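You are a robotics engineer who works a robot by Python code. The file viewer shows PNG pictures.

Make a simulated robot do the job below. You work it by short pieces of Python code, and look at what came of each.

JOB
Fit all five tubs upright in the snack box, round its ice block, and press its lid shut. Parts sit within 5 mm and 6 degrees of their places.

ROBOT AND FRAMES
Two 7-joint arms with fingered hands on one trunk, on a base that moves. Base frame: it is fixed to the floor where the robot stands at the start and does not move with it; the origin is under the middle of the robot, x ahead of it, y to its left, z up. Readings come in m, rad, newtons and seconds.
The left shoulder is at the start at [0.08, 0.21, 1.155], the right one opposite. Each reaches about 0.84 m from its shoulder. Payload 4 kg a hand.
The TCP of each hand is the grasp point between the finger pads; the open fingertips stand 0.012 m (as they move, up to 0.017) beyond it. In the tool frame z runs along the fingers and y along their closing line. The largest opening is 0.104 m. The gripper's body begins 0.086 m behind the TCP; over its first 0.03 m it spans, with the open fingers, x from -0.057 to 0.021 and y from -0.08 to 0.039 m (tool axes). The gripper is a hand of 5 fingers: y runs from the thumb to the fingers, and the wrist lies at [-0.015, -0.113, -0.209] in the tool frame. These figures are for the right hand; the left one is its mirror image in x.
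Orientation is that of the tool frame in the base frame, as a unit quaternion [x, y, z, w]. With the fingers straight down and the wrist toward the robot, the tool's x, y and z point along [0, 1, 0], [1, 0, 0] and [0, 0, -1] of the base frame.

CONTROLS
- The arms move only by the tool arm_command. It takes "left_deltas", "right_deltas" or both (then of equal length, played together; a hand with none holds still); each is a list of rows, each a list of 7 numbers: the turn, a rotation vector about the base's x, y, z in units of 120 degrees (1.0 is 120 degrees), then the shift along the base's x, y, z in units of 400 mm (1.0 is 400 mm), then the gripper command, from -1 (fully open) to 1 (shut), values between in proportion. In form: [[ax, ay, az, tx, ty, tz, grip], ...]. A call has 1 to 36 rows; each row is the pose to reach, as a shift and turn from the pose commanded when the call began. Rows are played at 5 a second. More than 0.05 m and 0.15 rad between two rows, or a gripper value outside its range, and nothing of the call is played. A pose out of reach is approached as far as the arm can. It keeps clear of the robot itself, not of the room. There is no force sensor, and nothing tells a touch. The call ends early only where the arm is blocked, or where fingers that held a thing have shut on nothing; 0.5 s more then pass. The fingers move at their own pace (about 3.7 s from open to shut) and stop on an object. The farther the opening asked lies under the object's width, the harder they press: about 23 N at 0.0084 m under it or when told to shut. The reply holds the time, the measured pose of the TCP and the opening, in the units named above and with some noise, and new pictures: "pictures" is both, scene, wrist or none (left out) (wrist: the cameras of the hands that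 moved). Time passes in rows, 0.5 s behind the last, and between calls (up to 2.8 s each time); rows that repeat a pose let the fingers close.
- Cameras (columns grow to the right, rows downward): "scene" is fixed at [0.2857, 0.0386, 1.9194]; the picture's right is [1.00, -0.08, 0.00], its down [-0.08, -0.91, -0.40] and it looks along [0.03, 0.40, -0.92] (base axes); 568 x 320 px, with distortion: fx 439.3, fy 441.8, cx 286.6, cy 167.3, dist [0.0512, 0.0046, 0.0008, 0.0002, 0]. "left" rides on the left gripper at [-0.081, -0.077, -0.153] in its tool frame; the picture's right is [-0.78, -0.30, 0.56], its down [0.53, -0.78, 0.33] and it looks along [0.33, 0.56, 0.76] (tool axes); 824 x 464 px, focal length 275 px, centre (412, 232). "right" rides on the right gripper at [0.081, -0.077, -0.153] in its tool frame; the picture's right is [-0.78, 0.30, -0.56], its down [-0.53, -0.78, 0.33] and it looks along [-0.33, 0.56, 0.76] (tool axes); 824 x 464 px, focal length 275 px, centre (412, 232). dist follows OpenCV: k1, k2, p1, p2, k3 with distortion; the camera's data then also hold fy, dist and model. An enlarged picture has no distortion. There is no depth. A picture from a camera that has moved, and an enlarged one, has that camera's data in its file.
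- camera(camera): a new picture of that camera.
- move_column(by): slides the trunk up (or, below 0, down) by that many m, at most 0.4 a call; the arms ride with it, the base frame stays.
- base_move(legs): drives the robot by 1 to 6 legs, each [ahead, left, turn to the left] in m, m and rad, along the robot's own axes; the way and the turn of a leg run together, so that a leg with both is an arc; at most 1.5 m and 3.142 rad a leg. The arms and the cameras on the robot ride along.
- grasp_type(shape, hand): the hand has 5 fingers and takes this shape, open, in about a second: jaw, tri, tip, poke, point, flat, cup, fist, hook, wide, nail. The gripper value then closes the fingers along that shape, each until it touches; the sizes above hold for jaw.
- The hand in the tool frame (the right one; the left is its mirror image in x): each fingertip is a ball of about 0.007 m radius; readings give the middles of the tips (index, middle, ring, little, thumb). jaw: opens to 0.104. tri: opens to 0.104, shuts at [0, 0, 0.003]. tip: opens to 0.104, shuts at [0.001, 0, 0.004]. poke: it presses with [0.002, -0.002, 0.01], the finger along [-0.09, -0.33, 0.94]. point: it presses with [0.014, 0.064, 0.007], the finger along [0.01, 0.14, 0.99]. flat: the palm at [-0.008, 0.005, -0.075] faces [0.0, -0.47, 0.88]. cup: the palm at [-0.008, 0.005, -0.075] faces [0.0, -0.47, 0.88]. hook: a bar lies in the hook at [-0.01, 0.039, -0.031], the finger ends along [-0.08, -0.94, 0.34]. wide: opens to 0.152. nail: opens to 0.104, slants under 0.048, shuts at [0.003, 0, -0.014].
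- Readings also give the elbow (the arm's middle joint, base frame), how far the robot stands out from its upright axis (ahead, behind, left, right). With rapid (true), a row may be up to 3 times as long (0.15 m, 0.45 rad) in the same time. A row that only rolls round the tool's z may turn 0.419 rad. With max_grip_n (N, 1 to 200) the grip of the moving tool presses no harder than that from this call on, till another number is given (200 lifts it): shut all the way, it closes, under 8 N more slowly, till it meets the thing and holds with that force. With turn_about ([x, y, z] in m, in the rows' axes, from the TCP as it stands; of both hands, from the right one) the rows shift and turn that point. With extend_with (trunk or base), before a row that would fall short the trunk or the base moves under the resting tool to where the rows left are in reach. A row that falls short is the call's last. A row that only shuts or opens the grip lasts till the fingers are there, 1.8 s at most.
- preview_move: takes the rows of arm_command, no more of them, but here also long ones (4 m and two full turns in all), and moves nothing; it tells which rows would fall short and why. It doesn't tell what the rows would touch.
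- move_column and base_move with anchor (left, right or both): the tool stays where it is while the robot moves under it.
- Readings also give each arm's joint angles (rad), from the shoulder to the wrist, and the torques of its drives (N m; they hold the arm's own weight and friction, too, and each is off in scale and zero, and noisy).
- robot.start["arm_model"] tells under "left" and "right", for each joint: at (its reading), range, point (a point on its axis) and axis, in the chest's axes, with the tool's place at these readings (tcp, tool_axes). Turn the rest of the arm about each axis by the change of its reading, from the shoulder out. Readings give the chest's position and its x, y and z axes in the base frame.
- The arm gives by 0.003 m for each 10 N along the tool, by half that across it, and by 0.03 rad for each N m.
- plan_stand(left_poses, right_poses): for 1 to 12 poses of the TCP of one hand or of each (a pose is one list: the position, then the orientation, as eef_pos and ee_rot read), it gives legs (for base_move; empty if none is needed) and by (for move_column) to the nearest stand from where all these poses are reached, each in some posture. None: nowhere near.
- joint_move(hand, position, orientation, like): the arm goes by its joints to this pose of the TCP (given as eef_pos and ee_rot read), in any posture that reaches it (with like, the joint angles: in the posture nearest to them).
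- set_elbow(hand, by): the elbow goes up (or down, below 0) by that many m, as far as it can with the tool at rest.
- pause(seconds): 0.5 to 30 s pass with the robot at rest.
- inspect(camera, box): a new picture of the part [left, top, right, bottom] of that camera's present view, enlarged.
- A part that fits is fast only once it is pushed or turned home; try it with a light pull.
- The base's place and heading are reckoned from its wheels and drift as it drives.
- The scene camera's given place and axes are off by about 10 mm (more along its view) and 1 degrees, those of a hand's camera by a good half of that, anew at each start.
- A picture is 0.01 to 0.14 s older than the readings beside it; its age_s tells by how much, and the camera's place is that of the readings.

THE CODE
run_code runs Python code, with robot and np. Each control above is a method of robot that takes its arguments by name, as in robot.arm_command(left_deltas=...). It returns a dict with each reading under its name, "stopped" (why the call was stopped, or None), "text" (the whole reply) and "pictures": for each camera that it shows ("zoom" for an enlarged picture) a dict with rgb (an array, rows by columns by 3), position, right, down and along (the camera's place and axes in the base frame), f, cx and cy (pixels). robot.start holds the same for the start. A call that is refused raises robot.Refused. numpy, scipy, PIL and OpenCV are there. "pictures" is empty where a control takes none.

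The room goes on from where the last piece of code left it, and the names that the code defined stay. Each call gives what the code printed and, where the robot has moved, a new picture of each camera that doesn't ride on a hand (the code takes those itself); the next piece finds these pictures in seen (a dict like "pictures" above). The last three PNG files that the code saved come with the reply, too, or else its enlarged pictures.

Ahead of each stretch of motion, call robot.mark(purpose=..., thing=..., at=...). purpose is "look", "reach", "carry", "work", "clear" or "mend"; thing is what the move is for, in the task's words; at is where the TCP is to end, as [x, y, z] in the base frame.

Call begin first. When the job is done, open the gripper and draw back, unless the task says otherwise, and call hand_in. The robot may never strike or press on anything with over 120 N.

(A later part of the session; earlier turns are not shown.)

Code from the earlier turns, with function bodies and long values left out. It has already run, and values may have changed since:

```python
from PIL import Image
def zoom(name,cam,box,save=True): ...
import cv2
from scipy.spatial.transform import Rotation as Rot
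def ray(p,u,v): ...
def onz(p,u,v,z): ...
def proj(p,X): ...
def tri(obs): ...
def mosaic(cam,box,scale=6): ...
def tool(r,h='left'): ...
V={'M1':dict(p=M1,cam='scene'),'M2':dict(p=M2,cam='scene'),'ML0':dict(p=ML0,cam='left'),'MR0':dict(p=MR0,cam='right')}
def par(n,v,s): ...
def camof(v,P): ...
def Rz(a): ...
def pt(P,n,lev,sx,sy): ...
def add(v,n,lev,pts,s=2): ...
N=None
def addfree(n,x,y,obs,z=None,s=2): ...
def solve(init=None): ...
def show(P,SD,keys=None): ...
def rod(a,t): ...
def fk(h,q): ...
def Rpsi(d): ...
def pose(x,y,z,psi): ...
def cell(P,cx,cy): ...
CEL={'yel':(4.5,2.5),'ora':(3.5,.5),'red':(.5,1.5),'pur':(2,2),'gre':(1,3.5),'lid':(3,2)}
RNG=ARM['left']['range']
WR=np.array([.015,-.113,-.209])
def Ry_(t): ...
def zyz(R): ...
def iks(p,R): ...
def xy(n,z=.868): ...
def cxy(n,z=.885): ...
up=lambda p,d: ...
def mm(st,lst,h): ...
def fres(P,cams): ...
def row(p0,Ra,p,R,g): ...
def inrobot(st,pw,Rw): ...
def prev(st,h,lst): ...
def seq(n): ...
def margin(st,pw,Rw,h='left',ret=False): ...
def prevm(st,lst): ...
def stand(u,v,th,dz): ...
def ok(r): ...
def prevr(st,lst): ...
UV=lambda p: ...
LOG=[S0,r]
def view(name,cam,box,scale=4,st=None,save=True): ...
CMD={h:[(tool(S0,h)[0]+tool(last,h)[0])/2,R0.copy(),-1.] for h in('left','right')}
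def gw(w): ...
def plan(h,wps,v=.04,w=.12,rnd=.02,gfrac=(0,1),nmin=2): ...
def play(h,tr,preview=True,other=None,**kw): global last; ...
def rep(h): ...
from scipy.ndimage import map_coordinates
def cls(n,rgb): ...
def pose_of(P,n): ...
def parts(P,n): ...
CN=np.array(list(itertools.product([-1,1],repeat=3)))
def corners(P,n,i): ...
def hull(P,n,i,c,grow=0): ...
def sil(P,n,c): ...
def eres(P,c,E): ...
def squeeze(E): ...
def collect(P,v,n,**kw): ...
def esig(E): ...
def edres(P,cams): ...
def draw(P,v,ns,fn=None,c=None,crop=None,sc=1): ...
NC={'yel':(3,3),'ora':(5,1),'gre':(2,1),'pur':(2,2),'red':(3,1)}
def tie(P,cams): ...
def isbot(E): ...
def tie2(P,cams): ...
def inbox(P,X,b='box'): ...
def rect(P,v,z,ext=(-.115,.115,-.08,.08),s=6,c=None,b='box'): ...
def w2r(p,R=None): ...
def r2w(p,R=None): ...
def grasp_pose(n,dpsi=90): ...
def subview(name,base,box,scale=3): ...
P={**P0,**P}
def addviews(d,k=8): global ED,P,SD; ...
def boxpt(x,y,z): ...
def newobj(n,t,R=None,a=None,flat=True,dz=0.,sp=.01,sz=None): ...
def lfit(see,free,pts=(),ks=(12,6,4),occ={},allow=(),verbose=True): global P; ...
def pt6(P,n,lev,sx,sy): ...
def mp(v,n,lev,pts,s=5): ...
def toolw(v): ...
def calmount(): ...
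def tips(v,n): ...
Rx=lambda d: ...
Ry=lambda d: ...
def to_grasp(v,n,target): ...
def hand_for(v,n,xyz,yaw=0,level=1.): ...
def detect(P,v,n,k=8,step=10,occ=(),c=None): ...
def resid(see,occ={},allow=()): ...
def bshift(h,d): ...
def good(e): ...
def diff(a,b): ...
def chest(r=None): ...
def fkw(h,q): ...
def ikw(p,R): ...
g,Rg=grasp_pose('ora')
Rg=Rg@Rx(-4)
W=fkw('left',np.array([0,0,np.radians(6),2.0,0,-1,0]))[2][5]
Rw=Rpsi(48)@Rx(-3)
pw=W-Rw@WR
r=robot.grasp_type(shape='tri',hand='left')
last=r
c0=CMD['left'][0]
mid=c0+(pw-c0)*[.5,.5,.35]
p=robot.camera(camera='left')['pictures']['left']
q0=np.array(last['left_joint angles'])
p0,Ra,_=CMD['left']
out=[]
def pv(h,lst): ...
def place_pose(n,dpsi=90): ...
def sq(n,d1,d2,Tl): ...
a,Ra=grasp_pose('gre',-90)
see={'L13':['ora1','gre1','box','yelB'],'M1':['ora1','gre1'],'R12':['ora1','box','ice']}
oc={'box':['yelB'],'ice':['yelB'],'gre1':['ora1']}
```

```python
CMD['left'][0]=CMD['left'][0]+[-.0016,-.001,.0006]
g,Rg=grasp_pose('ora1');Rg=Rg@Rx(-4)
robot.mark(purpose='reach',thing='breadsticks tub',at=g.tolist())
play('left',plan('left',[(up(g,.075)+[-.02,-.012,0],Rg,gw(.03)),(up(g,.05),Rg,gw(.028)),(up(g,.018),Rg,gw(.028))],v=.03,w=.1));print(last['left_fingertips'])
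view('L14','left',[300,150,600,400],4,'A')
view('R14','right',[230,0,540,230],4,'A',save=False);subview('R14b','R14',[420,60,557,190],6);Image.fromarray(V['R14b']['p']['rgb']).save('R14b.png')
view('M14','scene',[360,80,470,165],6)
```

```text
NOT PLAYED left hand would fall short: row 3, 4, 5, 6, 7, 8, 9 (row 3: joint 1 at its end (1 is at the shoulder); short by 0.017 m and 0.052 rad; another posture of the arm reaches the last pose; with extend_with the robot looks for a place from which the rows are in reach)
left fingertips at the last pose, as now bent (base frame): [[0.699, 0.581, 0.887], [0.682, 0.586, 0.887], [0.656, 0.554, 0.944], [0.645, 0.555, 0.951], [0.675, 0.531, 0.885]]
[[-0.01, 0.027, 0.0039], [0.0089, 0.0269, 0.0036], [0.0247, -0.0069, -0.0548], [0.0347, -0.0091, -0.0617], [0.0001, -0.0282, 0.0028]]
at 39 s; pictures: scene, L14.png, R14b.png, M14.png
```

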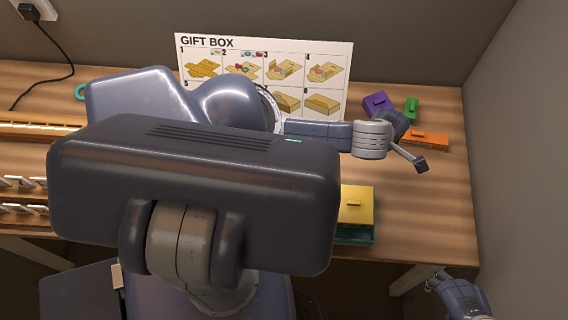

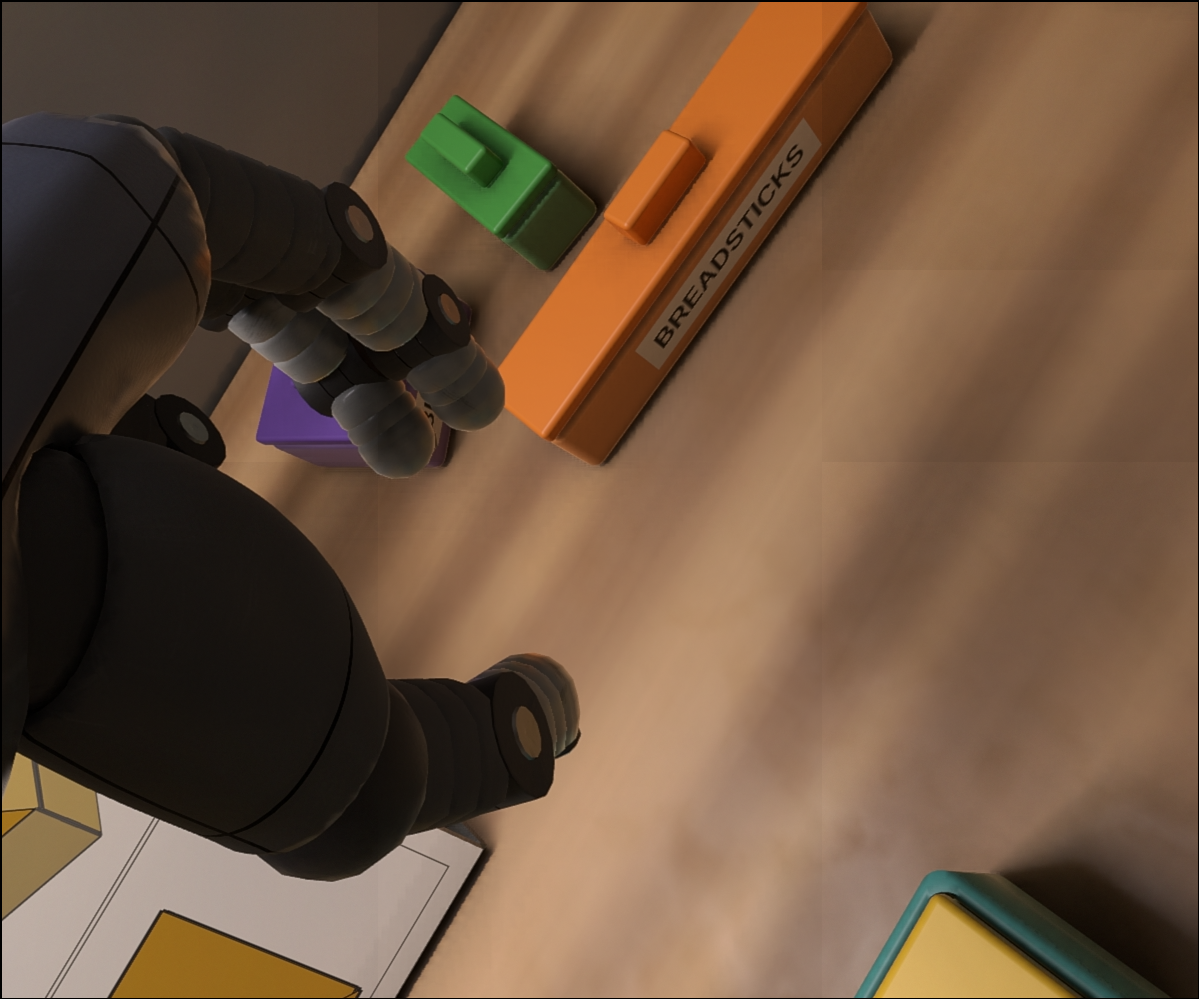

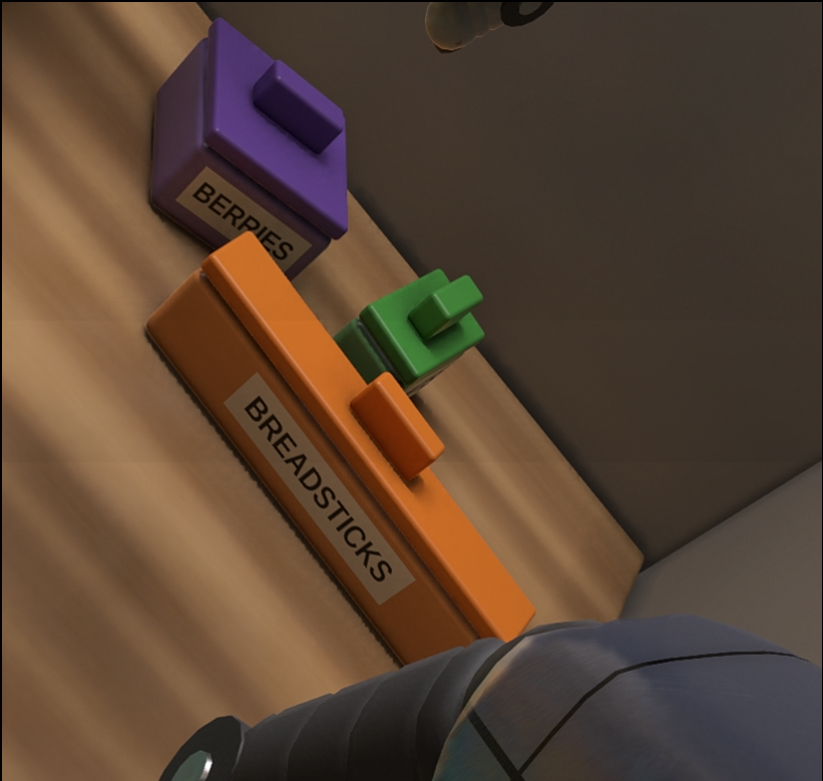

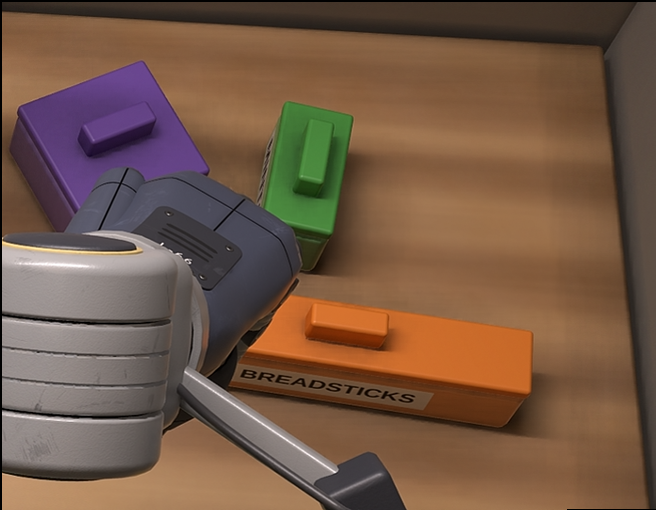

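```python
tgt=np.array([.61,.513,.99]);RR=Rpsi(60)@Rx(-4)
q,E=ikw(tgt,RR);i=np.abs(q-[-.8,.31,1.05,1.8,-.63,-1.32,.5]).sum(1).argmin()
T_=np.array([fkw('left',q0+(q[i]-q0)*s)[0] for s in np.linspace(0,1,21)]);print(q[i],T_.min(0),T_.max(0))
robot.mark(purpose='reach',thing='breadsticks tub',at=g.tolist())
r=robot.joint_move(hand='left',position=tgt.tolist(),orientation=Rot.from_matrix(RR).as_quat().tolist(),like=q[i].tolist());last=r;LOG.append(r)
CMD['left'][:2]=[tgt,RR];rep('left');print(r['stopped'])
print(pv('left',sq('ora',90,90,Rx(-4))+sq('pur',90,90,Rx(-4))+sq('gre',-90,90,Ry(10)@Rx(-4))))
```

```text
[-0.8287  0.3771  1.1102  1.8034 -0.6806 -1.3093  0.4579] [0.5523 0.479  0.9465] [0.6105 0.5138 0.9911]
left t 41.3 cmd [0.61  0.513 0.99 ] err mm [0.8 0.9 0.8] deg [-0.16  0.17 -0.16] w 0.0386 
  q [-0.841, 0.377, 1.124, 1.81, -0.677, -1.311, 0.452] tq [-0.14, 6.62, -1.91, 5.79, -0.22, 0.85, -0.11] elb [0.3036, 0.2554, 1.0655] chest [0.1982, 0.1148, 1.3457]
None
every row is in reach
at 41 s; pictures: scene
```

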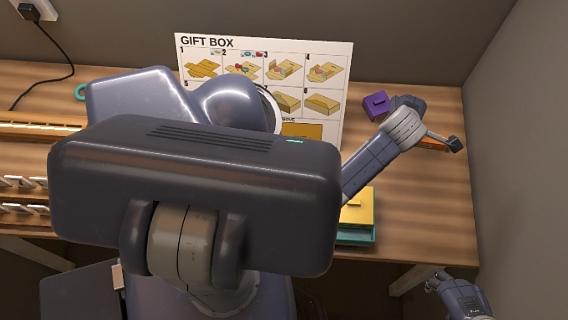

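```python
robot.mark(purpose='reach',thing='breadsticks tub',at=g.tolist())
assert play('left',plan('left',[(up(g,.055)+[-.004,-.003,0],Rg,gw(.028)),(up(g,.018),Rg,gw(.028))],v=.03,w=.1));print(last['left_fingertips'])
view('L14','left',[300,150,600,400],4,'A')
view('R14','right',[230,0,540,230],4,'A',save=False);subview('R14b','R14',[420,60,557,190],6);Image.fromarray(V['R14b']['p']['rgb']).save('R14b.png')
view('M14','scene',[360,80,470,165],6)
see={'L14':['ora1'],'M1':['ora1'],'R14':['box','ice','yelB'],'R14b':['ora1']};oc={'box':['yelB'],'ice':['yelB']}
lfit(see,[],occ=oc);resid(see,oc);tips('L14','ora1')
```

```text
left t 43.0 cmd [0.6834 0.5592 0.8888] err mm [-0.5 -0.   1.6] deg [-0.17  0.03 -0.3 ] w 0.0286 
  q [-0.499, 0.604, 1.031, 1.162, -1.031, -0.991, 0.866] tq [0.33, 10.77, -2.69, 5.54, -0.53, 0.75, -0.07] elb [0.383, 0.2678, 1.0951] chest [0.1985, 0.115, 1.3458]
[[-0.0094, 0.0214, 0.0041], [0.0097, 0.0218, 0.0036], [0.0247, -0.0069, -0.0548], [0.0374, -0.0079, -0.0623], [0.0, -0.0218, 0.0027]]
edges {('L14', 'ora1'): 1, ('M1', 'ora1'): 2, ('R14', 'box'): 2, ('R14', 'ice'): 2, ('R14', 'yelB'): 2, ('R14b', 'ora1'): 4} rms 0.46
 cam L14 [-1.   0.2 -0. ] [0.01 0.04 0.03]
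 cam R14 [-0.9 -0.6  0.6] [-0.02  0.04  0.03]
L14 ora1 [(0, [1, 0, 1], [0.3, -0.2])]
M1 ora1 [(0, [1, 0, 1], [0.0, -0.3]), (0, [0, 1, 1], [-0.4, -0.1])]
R14 box [(0, [-1, 0, 1], [-0.3, -0.2]), (0, [0, 1, 1], [0.3, 0.1])]
R14 ice [(0, [-1, 0, 1], [0.4, 0.5]), (0, [0, 1, 1], [0.2, 0.2])]
R14 yelB [(0, [-1, 0, 1], [-0.4, 0.1]), (0, [0, 1, 1], [-0.2, -0.0])]
R14b ora1 [(0, [1, 0, 1], [-0.5, -0.0, 0.0]), (0, [-1, 0, 1], [-0.2, -0.4]), (0, [0, 1, 1], [-0.3, -0.3]), (2, [0, 1, 1], [0.9, 0.1])]
TCP in ora1 [-0.8  1.5 66.6] tips [[8.8, 23.0, 63.9], [-10.3, 23.5, 64.4], [-25.6, -8.9, 120.8], [-38.3, -10.3, 128.2], [-0.9, -20.1, 62.5]]
at 43 s; pictures: scene, L14.png, R14b.png, M14.png
```

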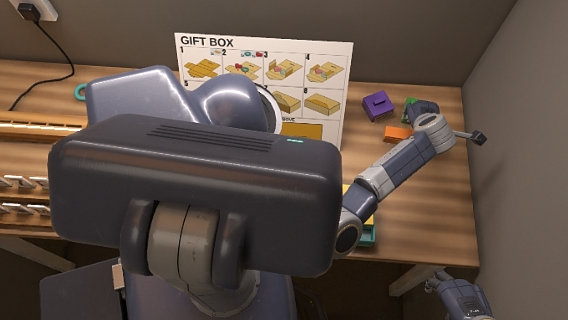

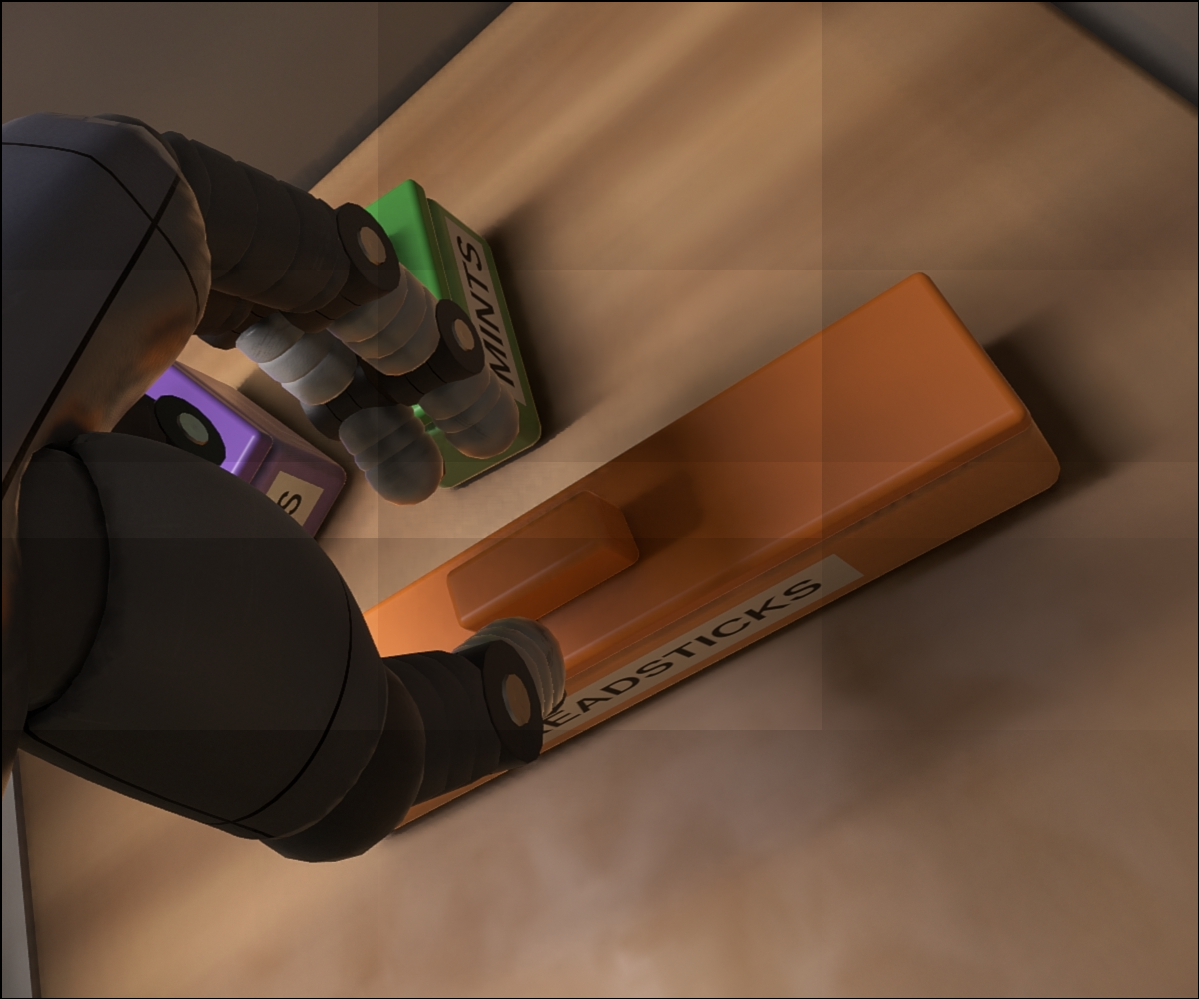

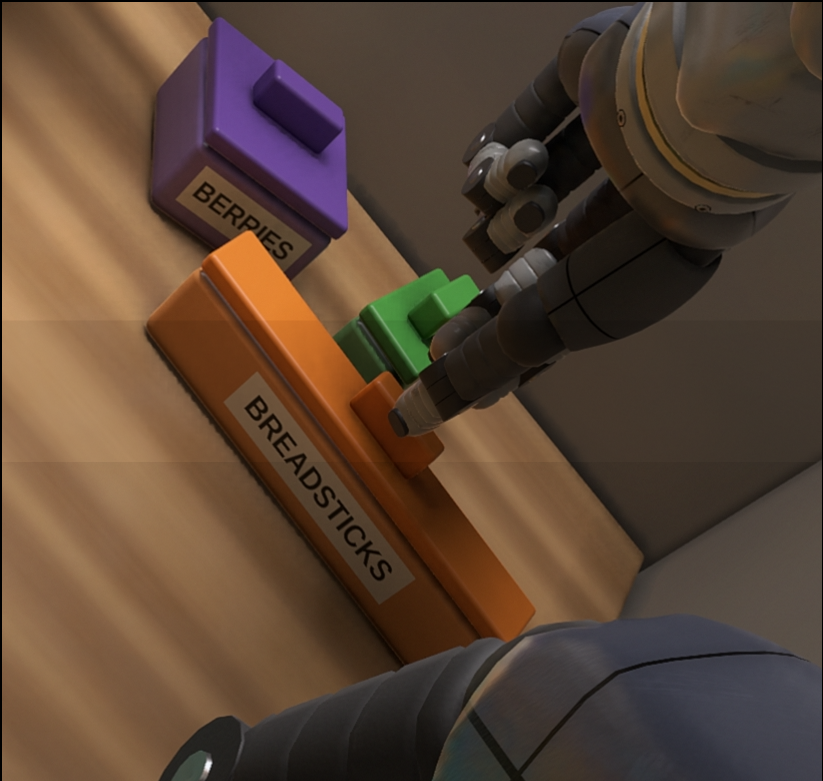

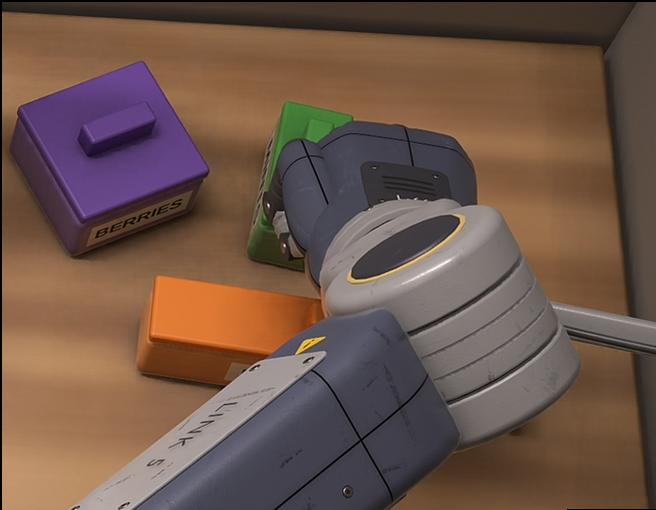

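```python
_cls=cls
def cls(n,rgb):
    if n=='ora':
        r,g_,b=[rgb[...,i]+.5 for i in range(3)];return (r/g_>1.62)&(g_/b>1.35)&(r>45)
    return _cls(n,rgb)
see={'L14':['ora1','gre1'],'M1':['ora1'],'R14':['box','ice','yelB'],'R14b':['ora1']}
lfit(see,[],occ=oc);resid({'L14':see['L14']},oc);tips('L14','ora1')
draw(P,'L14',see['L14'])
p,R=toolw('L14')
for t in last['left_fingertips']: print(proj(camof(V['L14'],P),p+R@t),proj(camof(V['R14b'],P),p+R@t))
print(np.degrees(Rot.from_matrix(R@(Rpsi(np.degrees(P['ora1_a'])+90)@Rx(-4)).T).as_rotvec()))
```

```text
edges {('L14', 'ora1'): 2, ('L14', 'gre1'): 1, ('M1', 'ora1'): 2, ('R14', 'box'): 2, ('R14', 'ice'): 2, ('R14', 'yelB'): 2, ('R14b', 'ora1'): 4} rms 0.48
 cam L14 [-2.1 -3.2  0.5] [0.04 0.06 0.  ]
 cam R14 [-0.9 -0.7  0.7] [-0.02  0.04  0.05]
L14 ora1 [(0, [0, 1, 1], [0.4, 0.2]), (0, [1, 0, 1], [-0.2, 0.3])]
L14 gre1 [(0, [1, 0, 1], [-0.4, -0.3])]
TCP in ora1 [-0.9 -2.  67.2] tips [[8.7, 19.5, 64.5], [-10.4, 20.0, 65.1], [-25.6, -12.4, 121.4], [-38.3, -13.8, 128.9], [-1.0, -23.6, 63.1]]
[[484.4656 421.3182]] [[479.3791 388.7506]]
[[401.4403 471.5854]] [[447.5852 341.8279]]
[[117.3227 606.2539]] [[528.19   211.6135]]
[[  9.6763 648.5959]] [[521.8981 159.51  ]]
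[[518.9886 672.2079]] [[414.7215 410.2199]]
[-0.1895  0.0666 -0.4271]
at 43 s; pictures: L14_o.png
```

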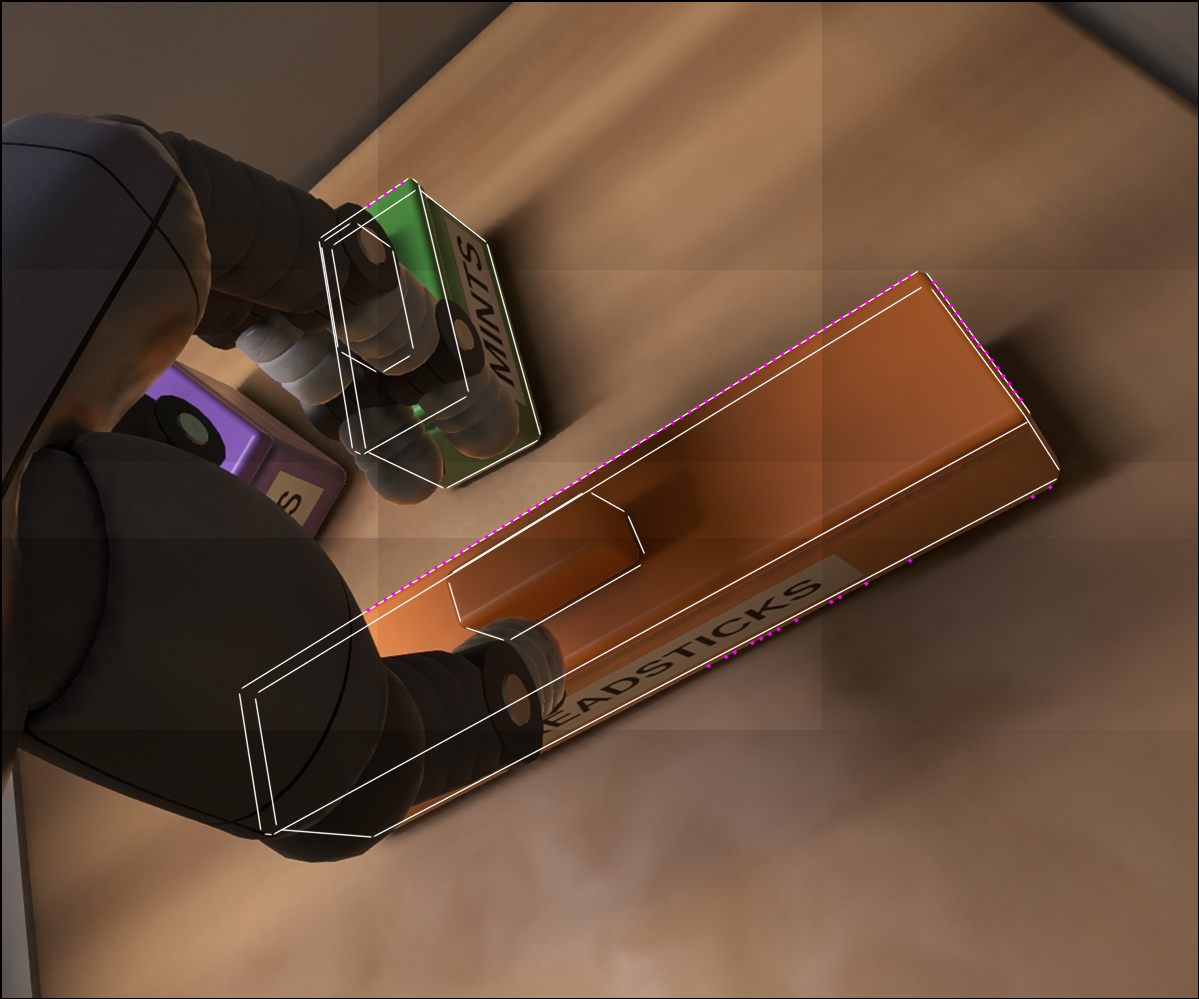

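```python
Rg=Rz(np.radians(.4))@CMD['left'][1]
g=to_grasp('L14','ora1',[0,.0008,.0468]);print(g)
robot.mark(purpose='reach',thing='breadsticks tub',at=g.tolist())
assert play('left',plan('left',[(g,Rg,gw(.02))],v=.012)+[(g,Rg,1.)],max_grip_n=10);print(last['left_fingertips'])
view('L15','left',[300,150,620,400],4,'A')
view('R15','right',[420,60,557,190],6,'A')
```

```text
[0.685  0.5617 0.8684]
left t 45.3 cmd [0.685  0.5617 0.8684] err mm [0.5 0.1 3.2] deg [-0.27  0.15 -0.24] w 0.0104 
  q [-0.475, 0.611, 1.045, 1.087, -1.073, -0.939, 0.92] tq [0.23, 10.87, -1.98, 5.07, -0.35, 0.37, -0.17] elb [0.3871, 0.2727, 1.0931] chest [0.1984, 0.1147, 1.3457]
[[-0.0078, 0.0095, 0.0036], [0.0084, 0.0112, 0.0035], [0.0248, -0.007, -0.0609], [0.036, -0.0068, -0.0674], [-0.0001, -0.0124, 0.0027]]
at 45 s; pictures: scene, L15.png, R15.png
```

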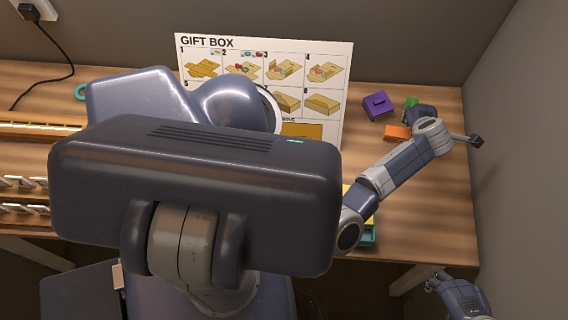

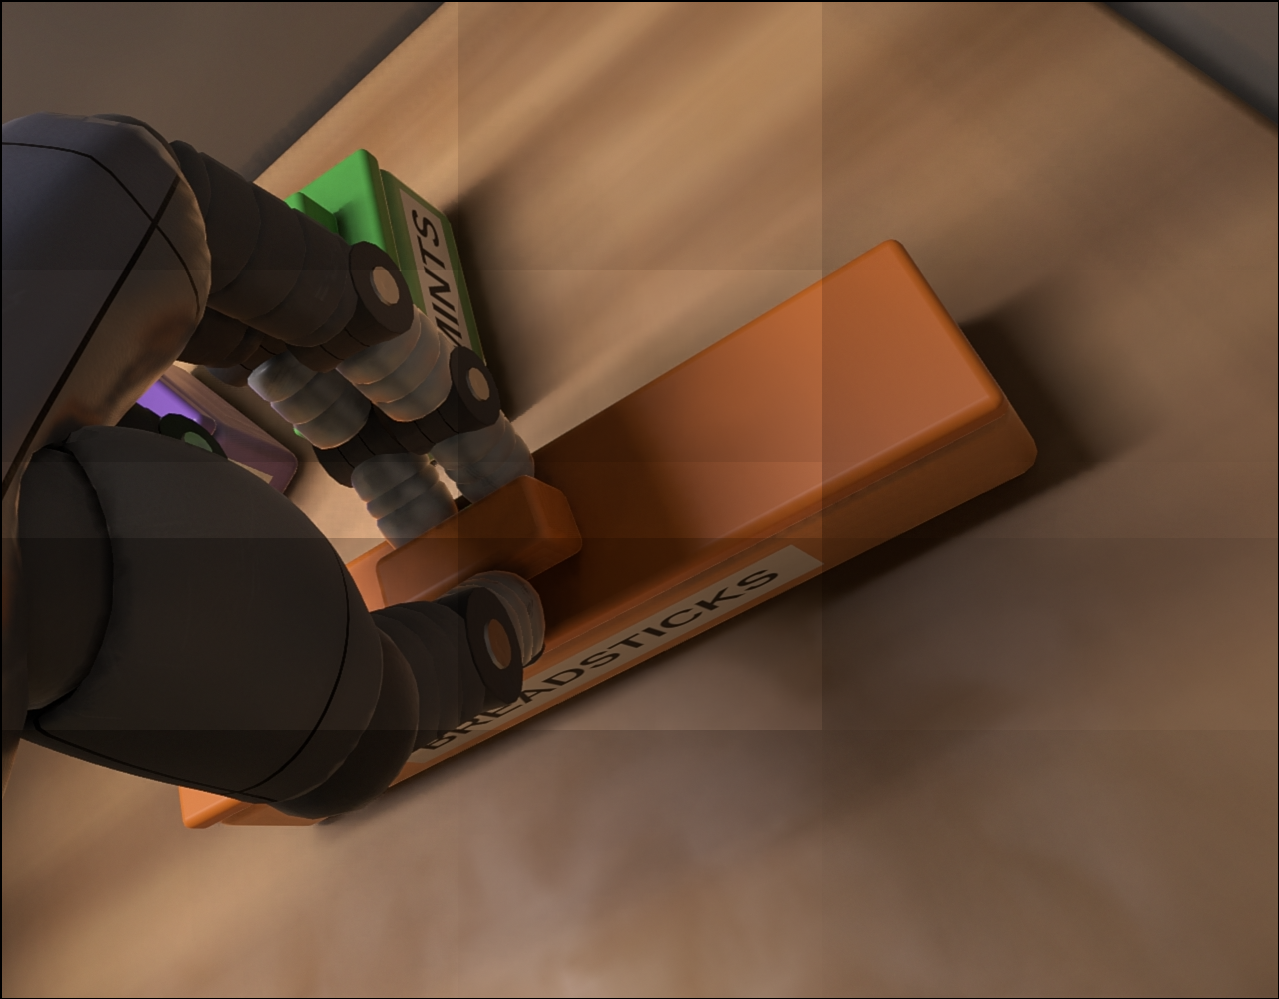

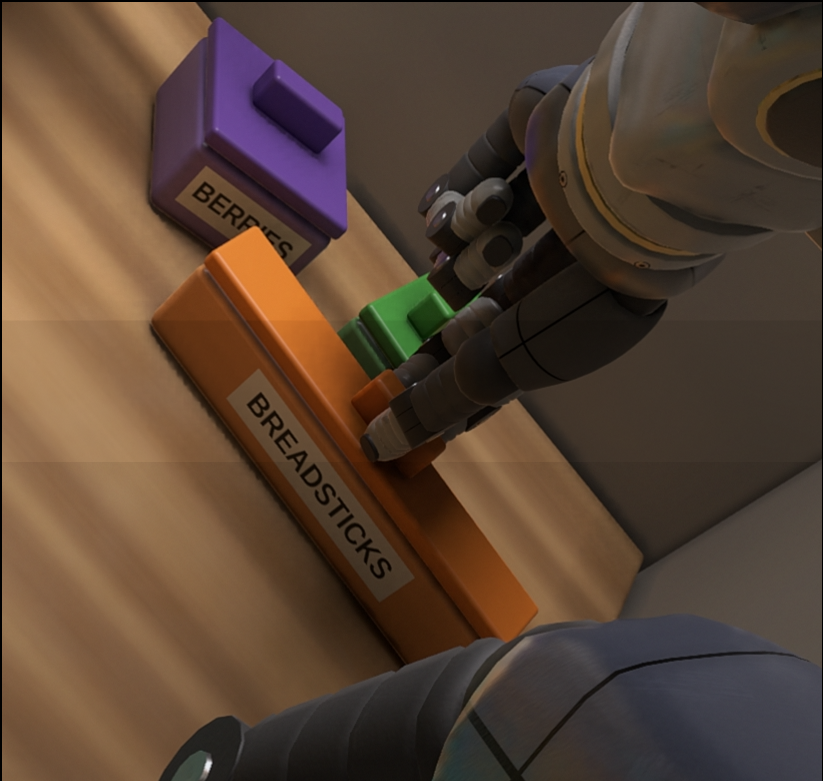

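```python
newobj('ora15',[P['ora1_x'],P['ora1_y']],a=P['ora1_a']-.04)
see={'L15':['ora15','gre1'],'R15':['ora15','pur1']};oc={'pur1':['ora15'],'gre1':['ora15']}
lfit(see,['ora15'],mp('L15','ora15','top',[N,(893,236),(1003,402),(183,824)],5),occ=oc);resid(see,oc);tips('L15','ora15')
tp,Rp=hand_for('L15','ora15',(.014,-.050,.061));tp=tp+[0,0,.001]
c0=CMD['left'][0];zc=c0[2]+.09
def carry_tr(h,tp,Rp,zc,v=.025,w=.08):
    c0,Ra,_=CMD[h];d=tp[:2]-c0[:2];L=np.linalg.norm(d);d=d/L
    pre=[(up(c0,x),Ra,1.) for x in(.002,.006,.013)];sv=CMD[h];CMD[h]=[pre[-1][0],Ra,1.]
    tr=plan(h,[(np.r_[c0[:2]+d*.002,c0[2]+.045],Ra,1),(np.r_[c0[:2]+d*.04,zc],Ra,1),(np.r_[tp[:2]-d*.008,zc],Rp,1),(tp,Rp,1)],v=v,w=w,rnd=.015);CMD[h]=sv
    return pre+tr
tr=carry_tr('left',tp,Rp,zc);print(len(tr))
print(pv('left',[(p,R) for p,R,_ in tr]+[(up(tp,-d),Rp) for d in(.01,.02,.03,.045)]))
```

```text
edges {('L15', 'ora15'): 2, ('L15', 'gre1'): 1, ('R15', 'ora15'): 3, ('R15', 'pur1'): 3} rms 0.83
ora15 xy 0.6881 0.5635 in box mm [222.52 232.96   0.  ] ± [0.3  0.34 0.01] yaw rel, rx, ry [-7.28  0.   -0.  ] ± [0.18 0.   0.  ]
 cam L15 [-1.8 -0.5 -0.2] [-0.15  0.2   0.02]
 cam R15 [-0.2 -0.6 -0.4] [-0.01  0.13  0.01]
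L15 ora15 [(0, [-1, 0, 1], [0.2, -0.0, -0.4]), (0, [0, 1, 1], [-0.4, 0.3])]
L15 gre1 [(0, [1, 0, 1], [-0.1, 0.4])]
R15 ora15 [(0, [1, 0, 1], [-1.4, 1.4]), (0, [0, 1, 1], [1.0, 0.1])]
R15 pur1 [(0, [0, 1, 1], [-0.6, -0.6]), (0, [1, 0, 1], [0.1, -0.2]), (2, [0, 1, 1], [0.2, 0.1])]
TCP in ora15 [ 0.6 -0.9 47.3] tips [[8.1, 9.0, 44.3], [-8.1, 10.3, 44.5], [-23.8, -12.3, 107.7], [-35.0, -12.8, 114.3], [1.0, -13.1, 43.9]]
22
every row is in reach
at 45 s; pictures: scene
```

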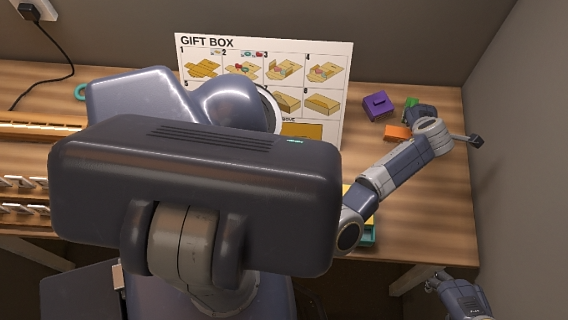

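```python
robot.mark(purpose='carry',thing='breadsticks tub',at=(tp-[0,0,.044]).tolist())
assert play('left',tr);print(last['left_fingertips'])
view('L16','left',[250,100,660,430],3,'A')
view('R16','right',[230,0,480,200],5,'A')
```

```text
left t 50.6 cmd [0.4288 0.3211 0.9304] err mm [ 0.2 -0.2 -0.7] deg [-0.32 -0.02  0.1 ] w 0.0086 
  q [-0.164, -0.271, -0.593, 1.976, -0.864, -1.953, 1.756] tq [-0.1, 2.14, -0.49, 5.25, -0.78, -0.04, -0.06] elb [0.1402, 0.3464, 1.0589] chest [0.1979, 0.1143, 1.3451]
[[-0.0091, 0.0089, 0.004], [0.0095, 0.0095, 0.0037], [0.0261, -0.0045, -0.0668], [0.0369, -0.0053, -0.0708], [-0.0001, -0.0124, 0.0027]]
at 51 s; pictures: scene, L16.png, R16.png
```

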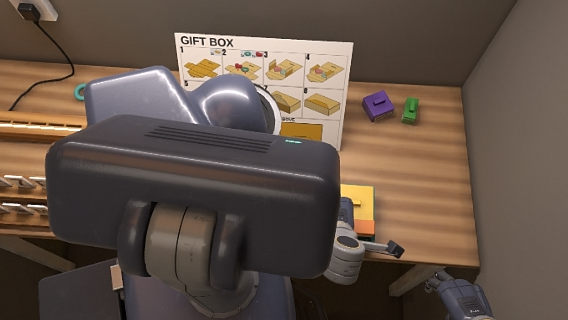

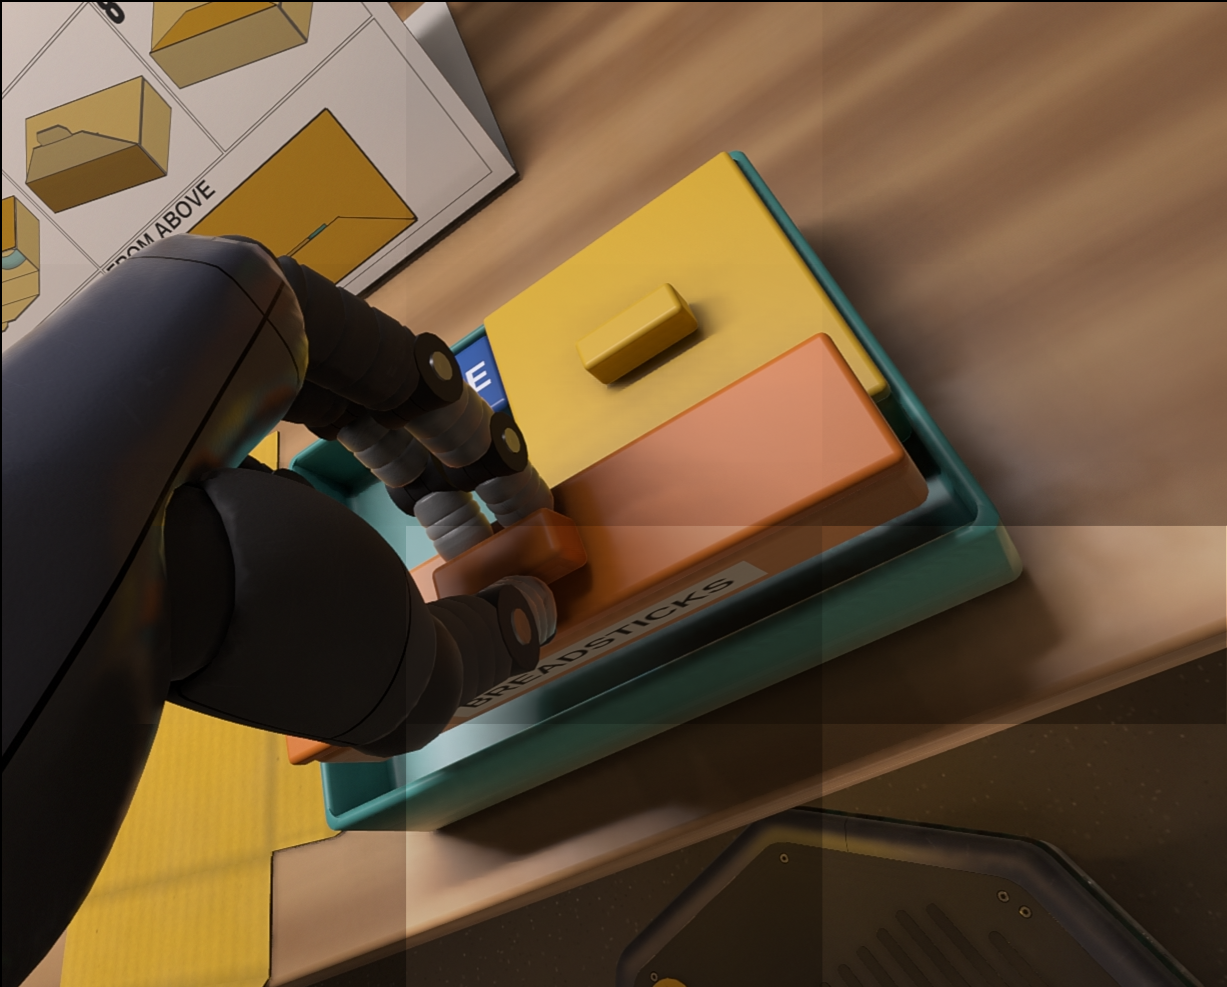

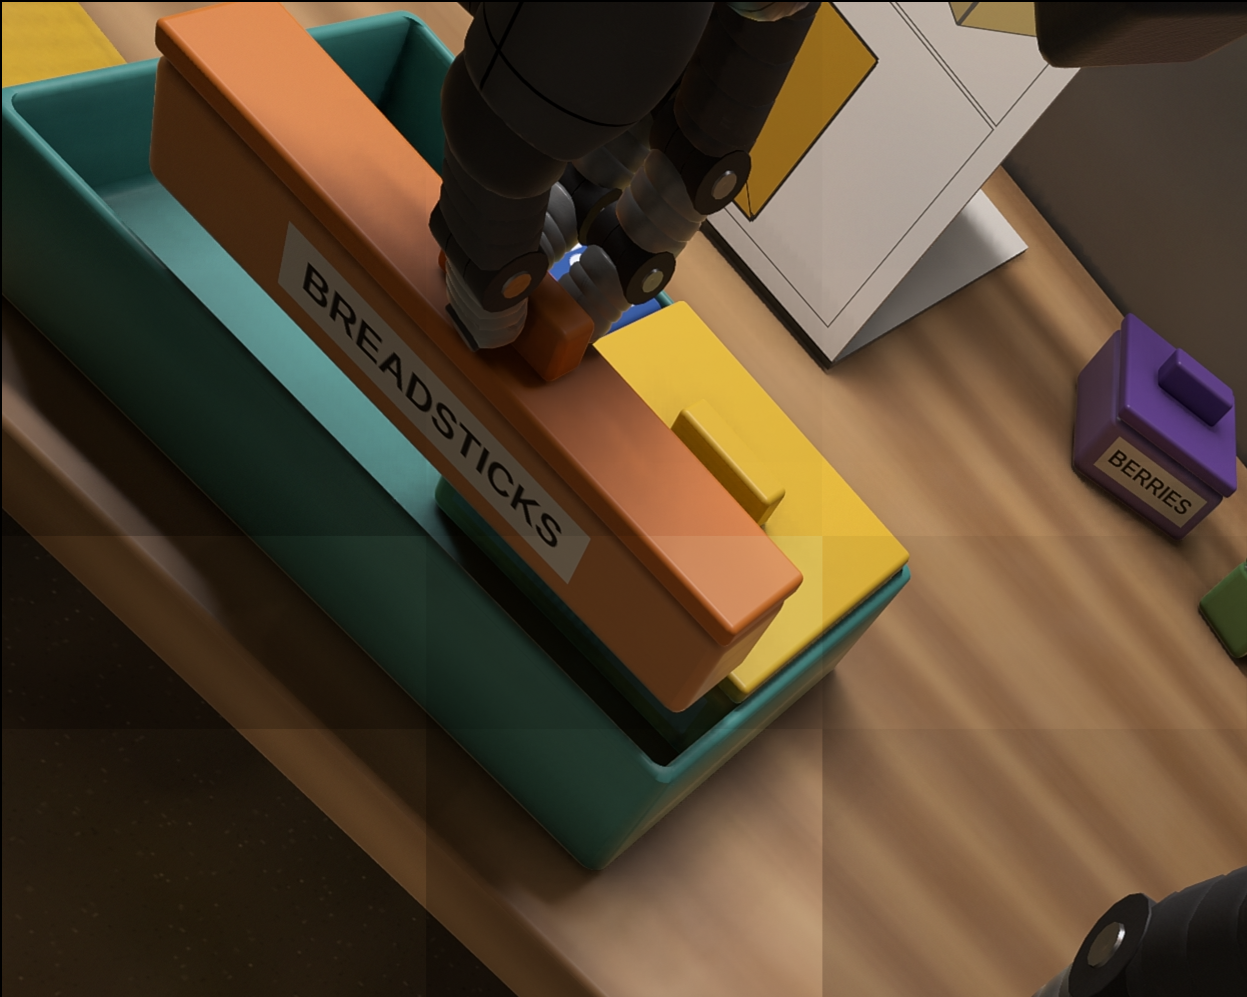

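```python
import inspect as _i
def detect(P,v,n,k=8,step=10,occ=(),c=None):
    c=c or camof(V[v],P);im=c['rgb'].astype(np.float32);h,w=im.shape[:2];out=[];kind=n[:3]
    Hs=[hull(P,n,i,c) for i in range(len(parts(P,n)))];Ho=[hull(P,m,i,c,.0015) for m in occ for i in range(len(parts(P,m)))]
    for i,a,b,A,B,nn in sil(P,n,c):
        if CN[a][2]!=CN[b][2] and kind!='ice': continue
        ua,ub=proj(c,[A,B]);Ln=np.linalg.norm(ub-ua)
        if Ln<14: continue
        e=(ub-ua)/Ln;nv=np.array([-e[1],e[0]]);nv*=np.sign(nv@(proj(c,A+nn*.001)[0]-ua))
        mg=max(4,Ln*(.006 if kind in('box','lid') else .0025)/np.linalg.norm(B-A));pts=[]
        for s in np.linspace(mg,Ln-mg,min(100,max(2,int(Ln/step)))):
            q=ua+e*s
            if not(k+8<q[0]<w-k-8 and k+8<q[1]<h-k-8): continue
            if any(cv2.pointPolygonTest(H,(float(q[0]),float(q[1])),True)>-1. for j,H in enumerate(Hs) if j!=i): continue
            if any(cv2.pointPolygonTest(H,(float(q[0]),float(q[1])),True)>0 for H in Ho): continue
            ts=np.arange(-k-5,k+5.01,.5);g=q+ts[:,None,None]*nv+np.array([-1.5,0,1.5])[None,:,None]*e
            pr=np.stack([map_coordinates(im[...,ch],[g[...,1],g[...,0]],order=1).mean(1) for ch in range(3)],1)
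            ms=[(1,~cls(o,pr)) for o in('box','ice','pur','gre','yel') if o!=kind] if kind in NC else []
            ms+=[(0,cls(kind,pr))]
            for mi,m in ms:
                cand=[j for j in range(9,len(ts)-10) if m[j] and not m[j+1] and m[j-7:j-2].mean()>.7 and m[j+3:j+9].mean()<.3]
                if not cand: continue
                j=min(cand,key=lambda j:abs(ts[j]));ci=pr[j-7:j-4].mean(0);co=pr[j+5:j+8].mean(0)
                if (cls('hand',co[None])[0] if mi==0 else (ci.max()-ci.min())<.25*ci.max()) or np.linalg.norm(ci-co)<20: continue
                al=np.clip((pr[j-5:j+7]-co)@(ci-co)/((ci-co)@(ci-co)),0,1)
                pts.append(q+nv*(ts[j-5]-.25+.5*al.sum()));break
        if len(pts)>=3: out.append((v,n,i,a,b,np.array(pts)))
    return out
_pt6=pt6
def pt6(P,n,lev,sx,sy): return pt(P,n,lev,0,0) if lev in('free','tab') else _pt6(P,n,lev,sx,sy)
def fp(v,s=1.5,**kw): return [(v,n,'free' if n+'_z' in P else 'tab',(0,0),q,s) for n,q in kw.items()]
view('M16','scene',[310,178,405,250],6)
newobj('ora16',boxpt(.014,-.05,.061),a=P['box_a'],flat=False)
see={'L16':['ora16','box','yelB'],'R16':['ora16','box','yelB'],'M16':['ora16']};oc={'box':['yelB','ora16'],'yelB':['ora16']}
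pts=fp('L16',pe=(416,219),pf=(491,171))+fp('R16',pe=(752,219),pf=(827,327))+mp('L16','ora16','top',[N,(824,330),(905,455),(290,763)],8)+mp('R16','ora16','top',[N,(805,574),(732,634),(157,18)],8)+mp('L16','box','top',[N,N,N,(327,831)],3)
lfit(see,['ora16'],pts,ks=(8,5,4),occ=oc,allow=['ora16']);resid(see,oc,['ora16']);tips('L16','ora16')
for v in see: draw(P,v,see[v],sc=2 if v[0]=='M' else 1)
```

```text
edges {('L16', 'ora16'): 3, ('L16', 'box'): 3, ('L16', 'yelB'): 3, ('R16', 'ora16'): 4, ('R16', 'box'): 2, ('R16', 'yelB'): 2, ('M16', 'ora16'): 2} rms 0.65
ora16 xy 0.4311 0.3244 in box mm [ 12.94 -48.56  60.85] ± [0.19 0.29 0.37] yaw rel, rx, ry [-0.44  2.78 -0.34] ± [0.21 0.41 0.25]
 cam R16 [-1.3 -0.2 -0.1] [-0.07 -0.01  0.02]
 cam L16 [-2.1 -0.2 -0. ] [0.11 0.07 0.03]
L16 ora16 [(0, [0, 1, 1], [0.3, 0.2]), (0, [1, 0, -1], [-1.0, 0.7]), (1, [0, -1, -1], [0.2, 0.1])]
L16 box [(0, [-1, 0, 1], [0.0, 0.3]), (0, [0, 1, 1], [-0.6, -0.7]), (0, [1, 0, 1], [-0.0, -0.8])]
L16 yelB [(0, [-1, 0, 1], [0.4, -2.4]), (0, [0, 1, 1], [0.1, 0.2]), (0, [1, 0, 1], [0.9, 1.0])]
R16 ora16 [(0, [0, 1, 1], [0.6, 0.2]), (1, [1, 0, -1], [1.1, 0.4]), (1, [0, -1, -1], [1.0, 1.0]), (2, [0, 1, 1], [-0.9, 0.2])]
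R16 box [(0, [-1, 0, 1], [-0.0, -0.6]), (0, [0, 1, 1], [0.5, 0.4])]
R16 yelB [(0, [-1, 0, 1], [0.3, 0.1]), (0, [0, 1, 1], [-0.4, -0.2])]
M16 ora16 [(0, [1, 0, 1], [-0.3, -0.2]), (0, [0, 1, 1], [-0.4, -0.1])]
TCP in ora16 [ 0.3  0.1 47.2] tips [[9.0, 9.5, 43.4], [-9.6, 9.3, 43.8], [-25.2, -6.7, 114.1], [-35.9, -8.0, 118.1], [0.9, -12.2, 44.3]]
at 51 s; pictures: L16_o.png, R16_o.png, M16_o.png
```

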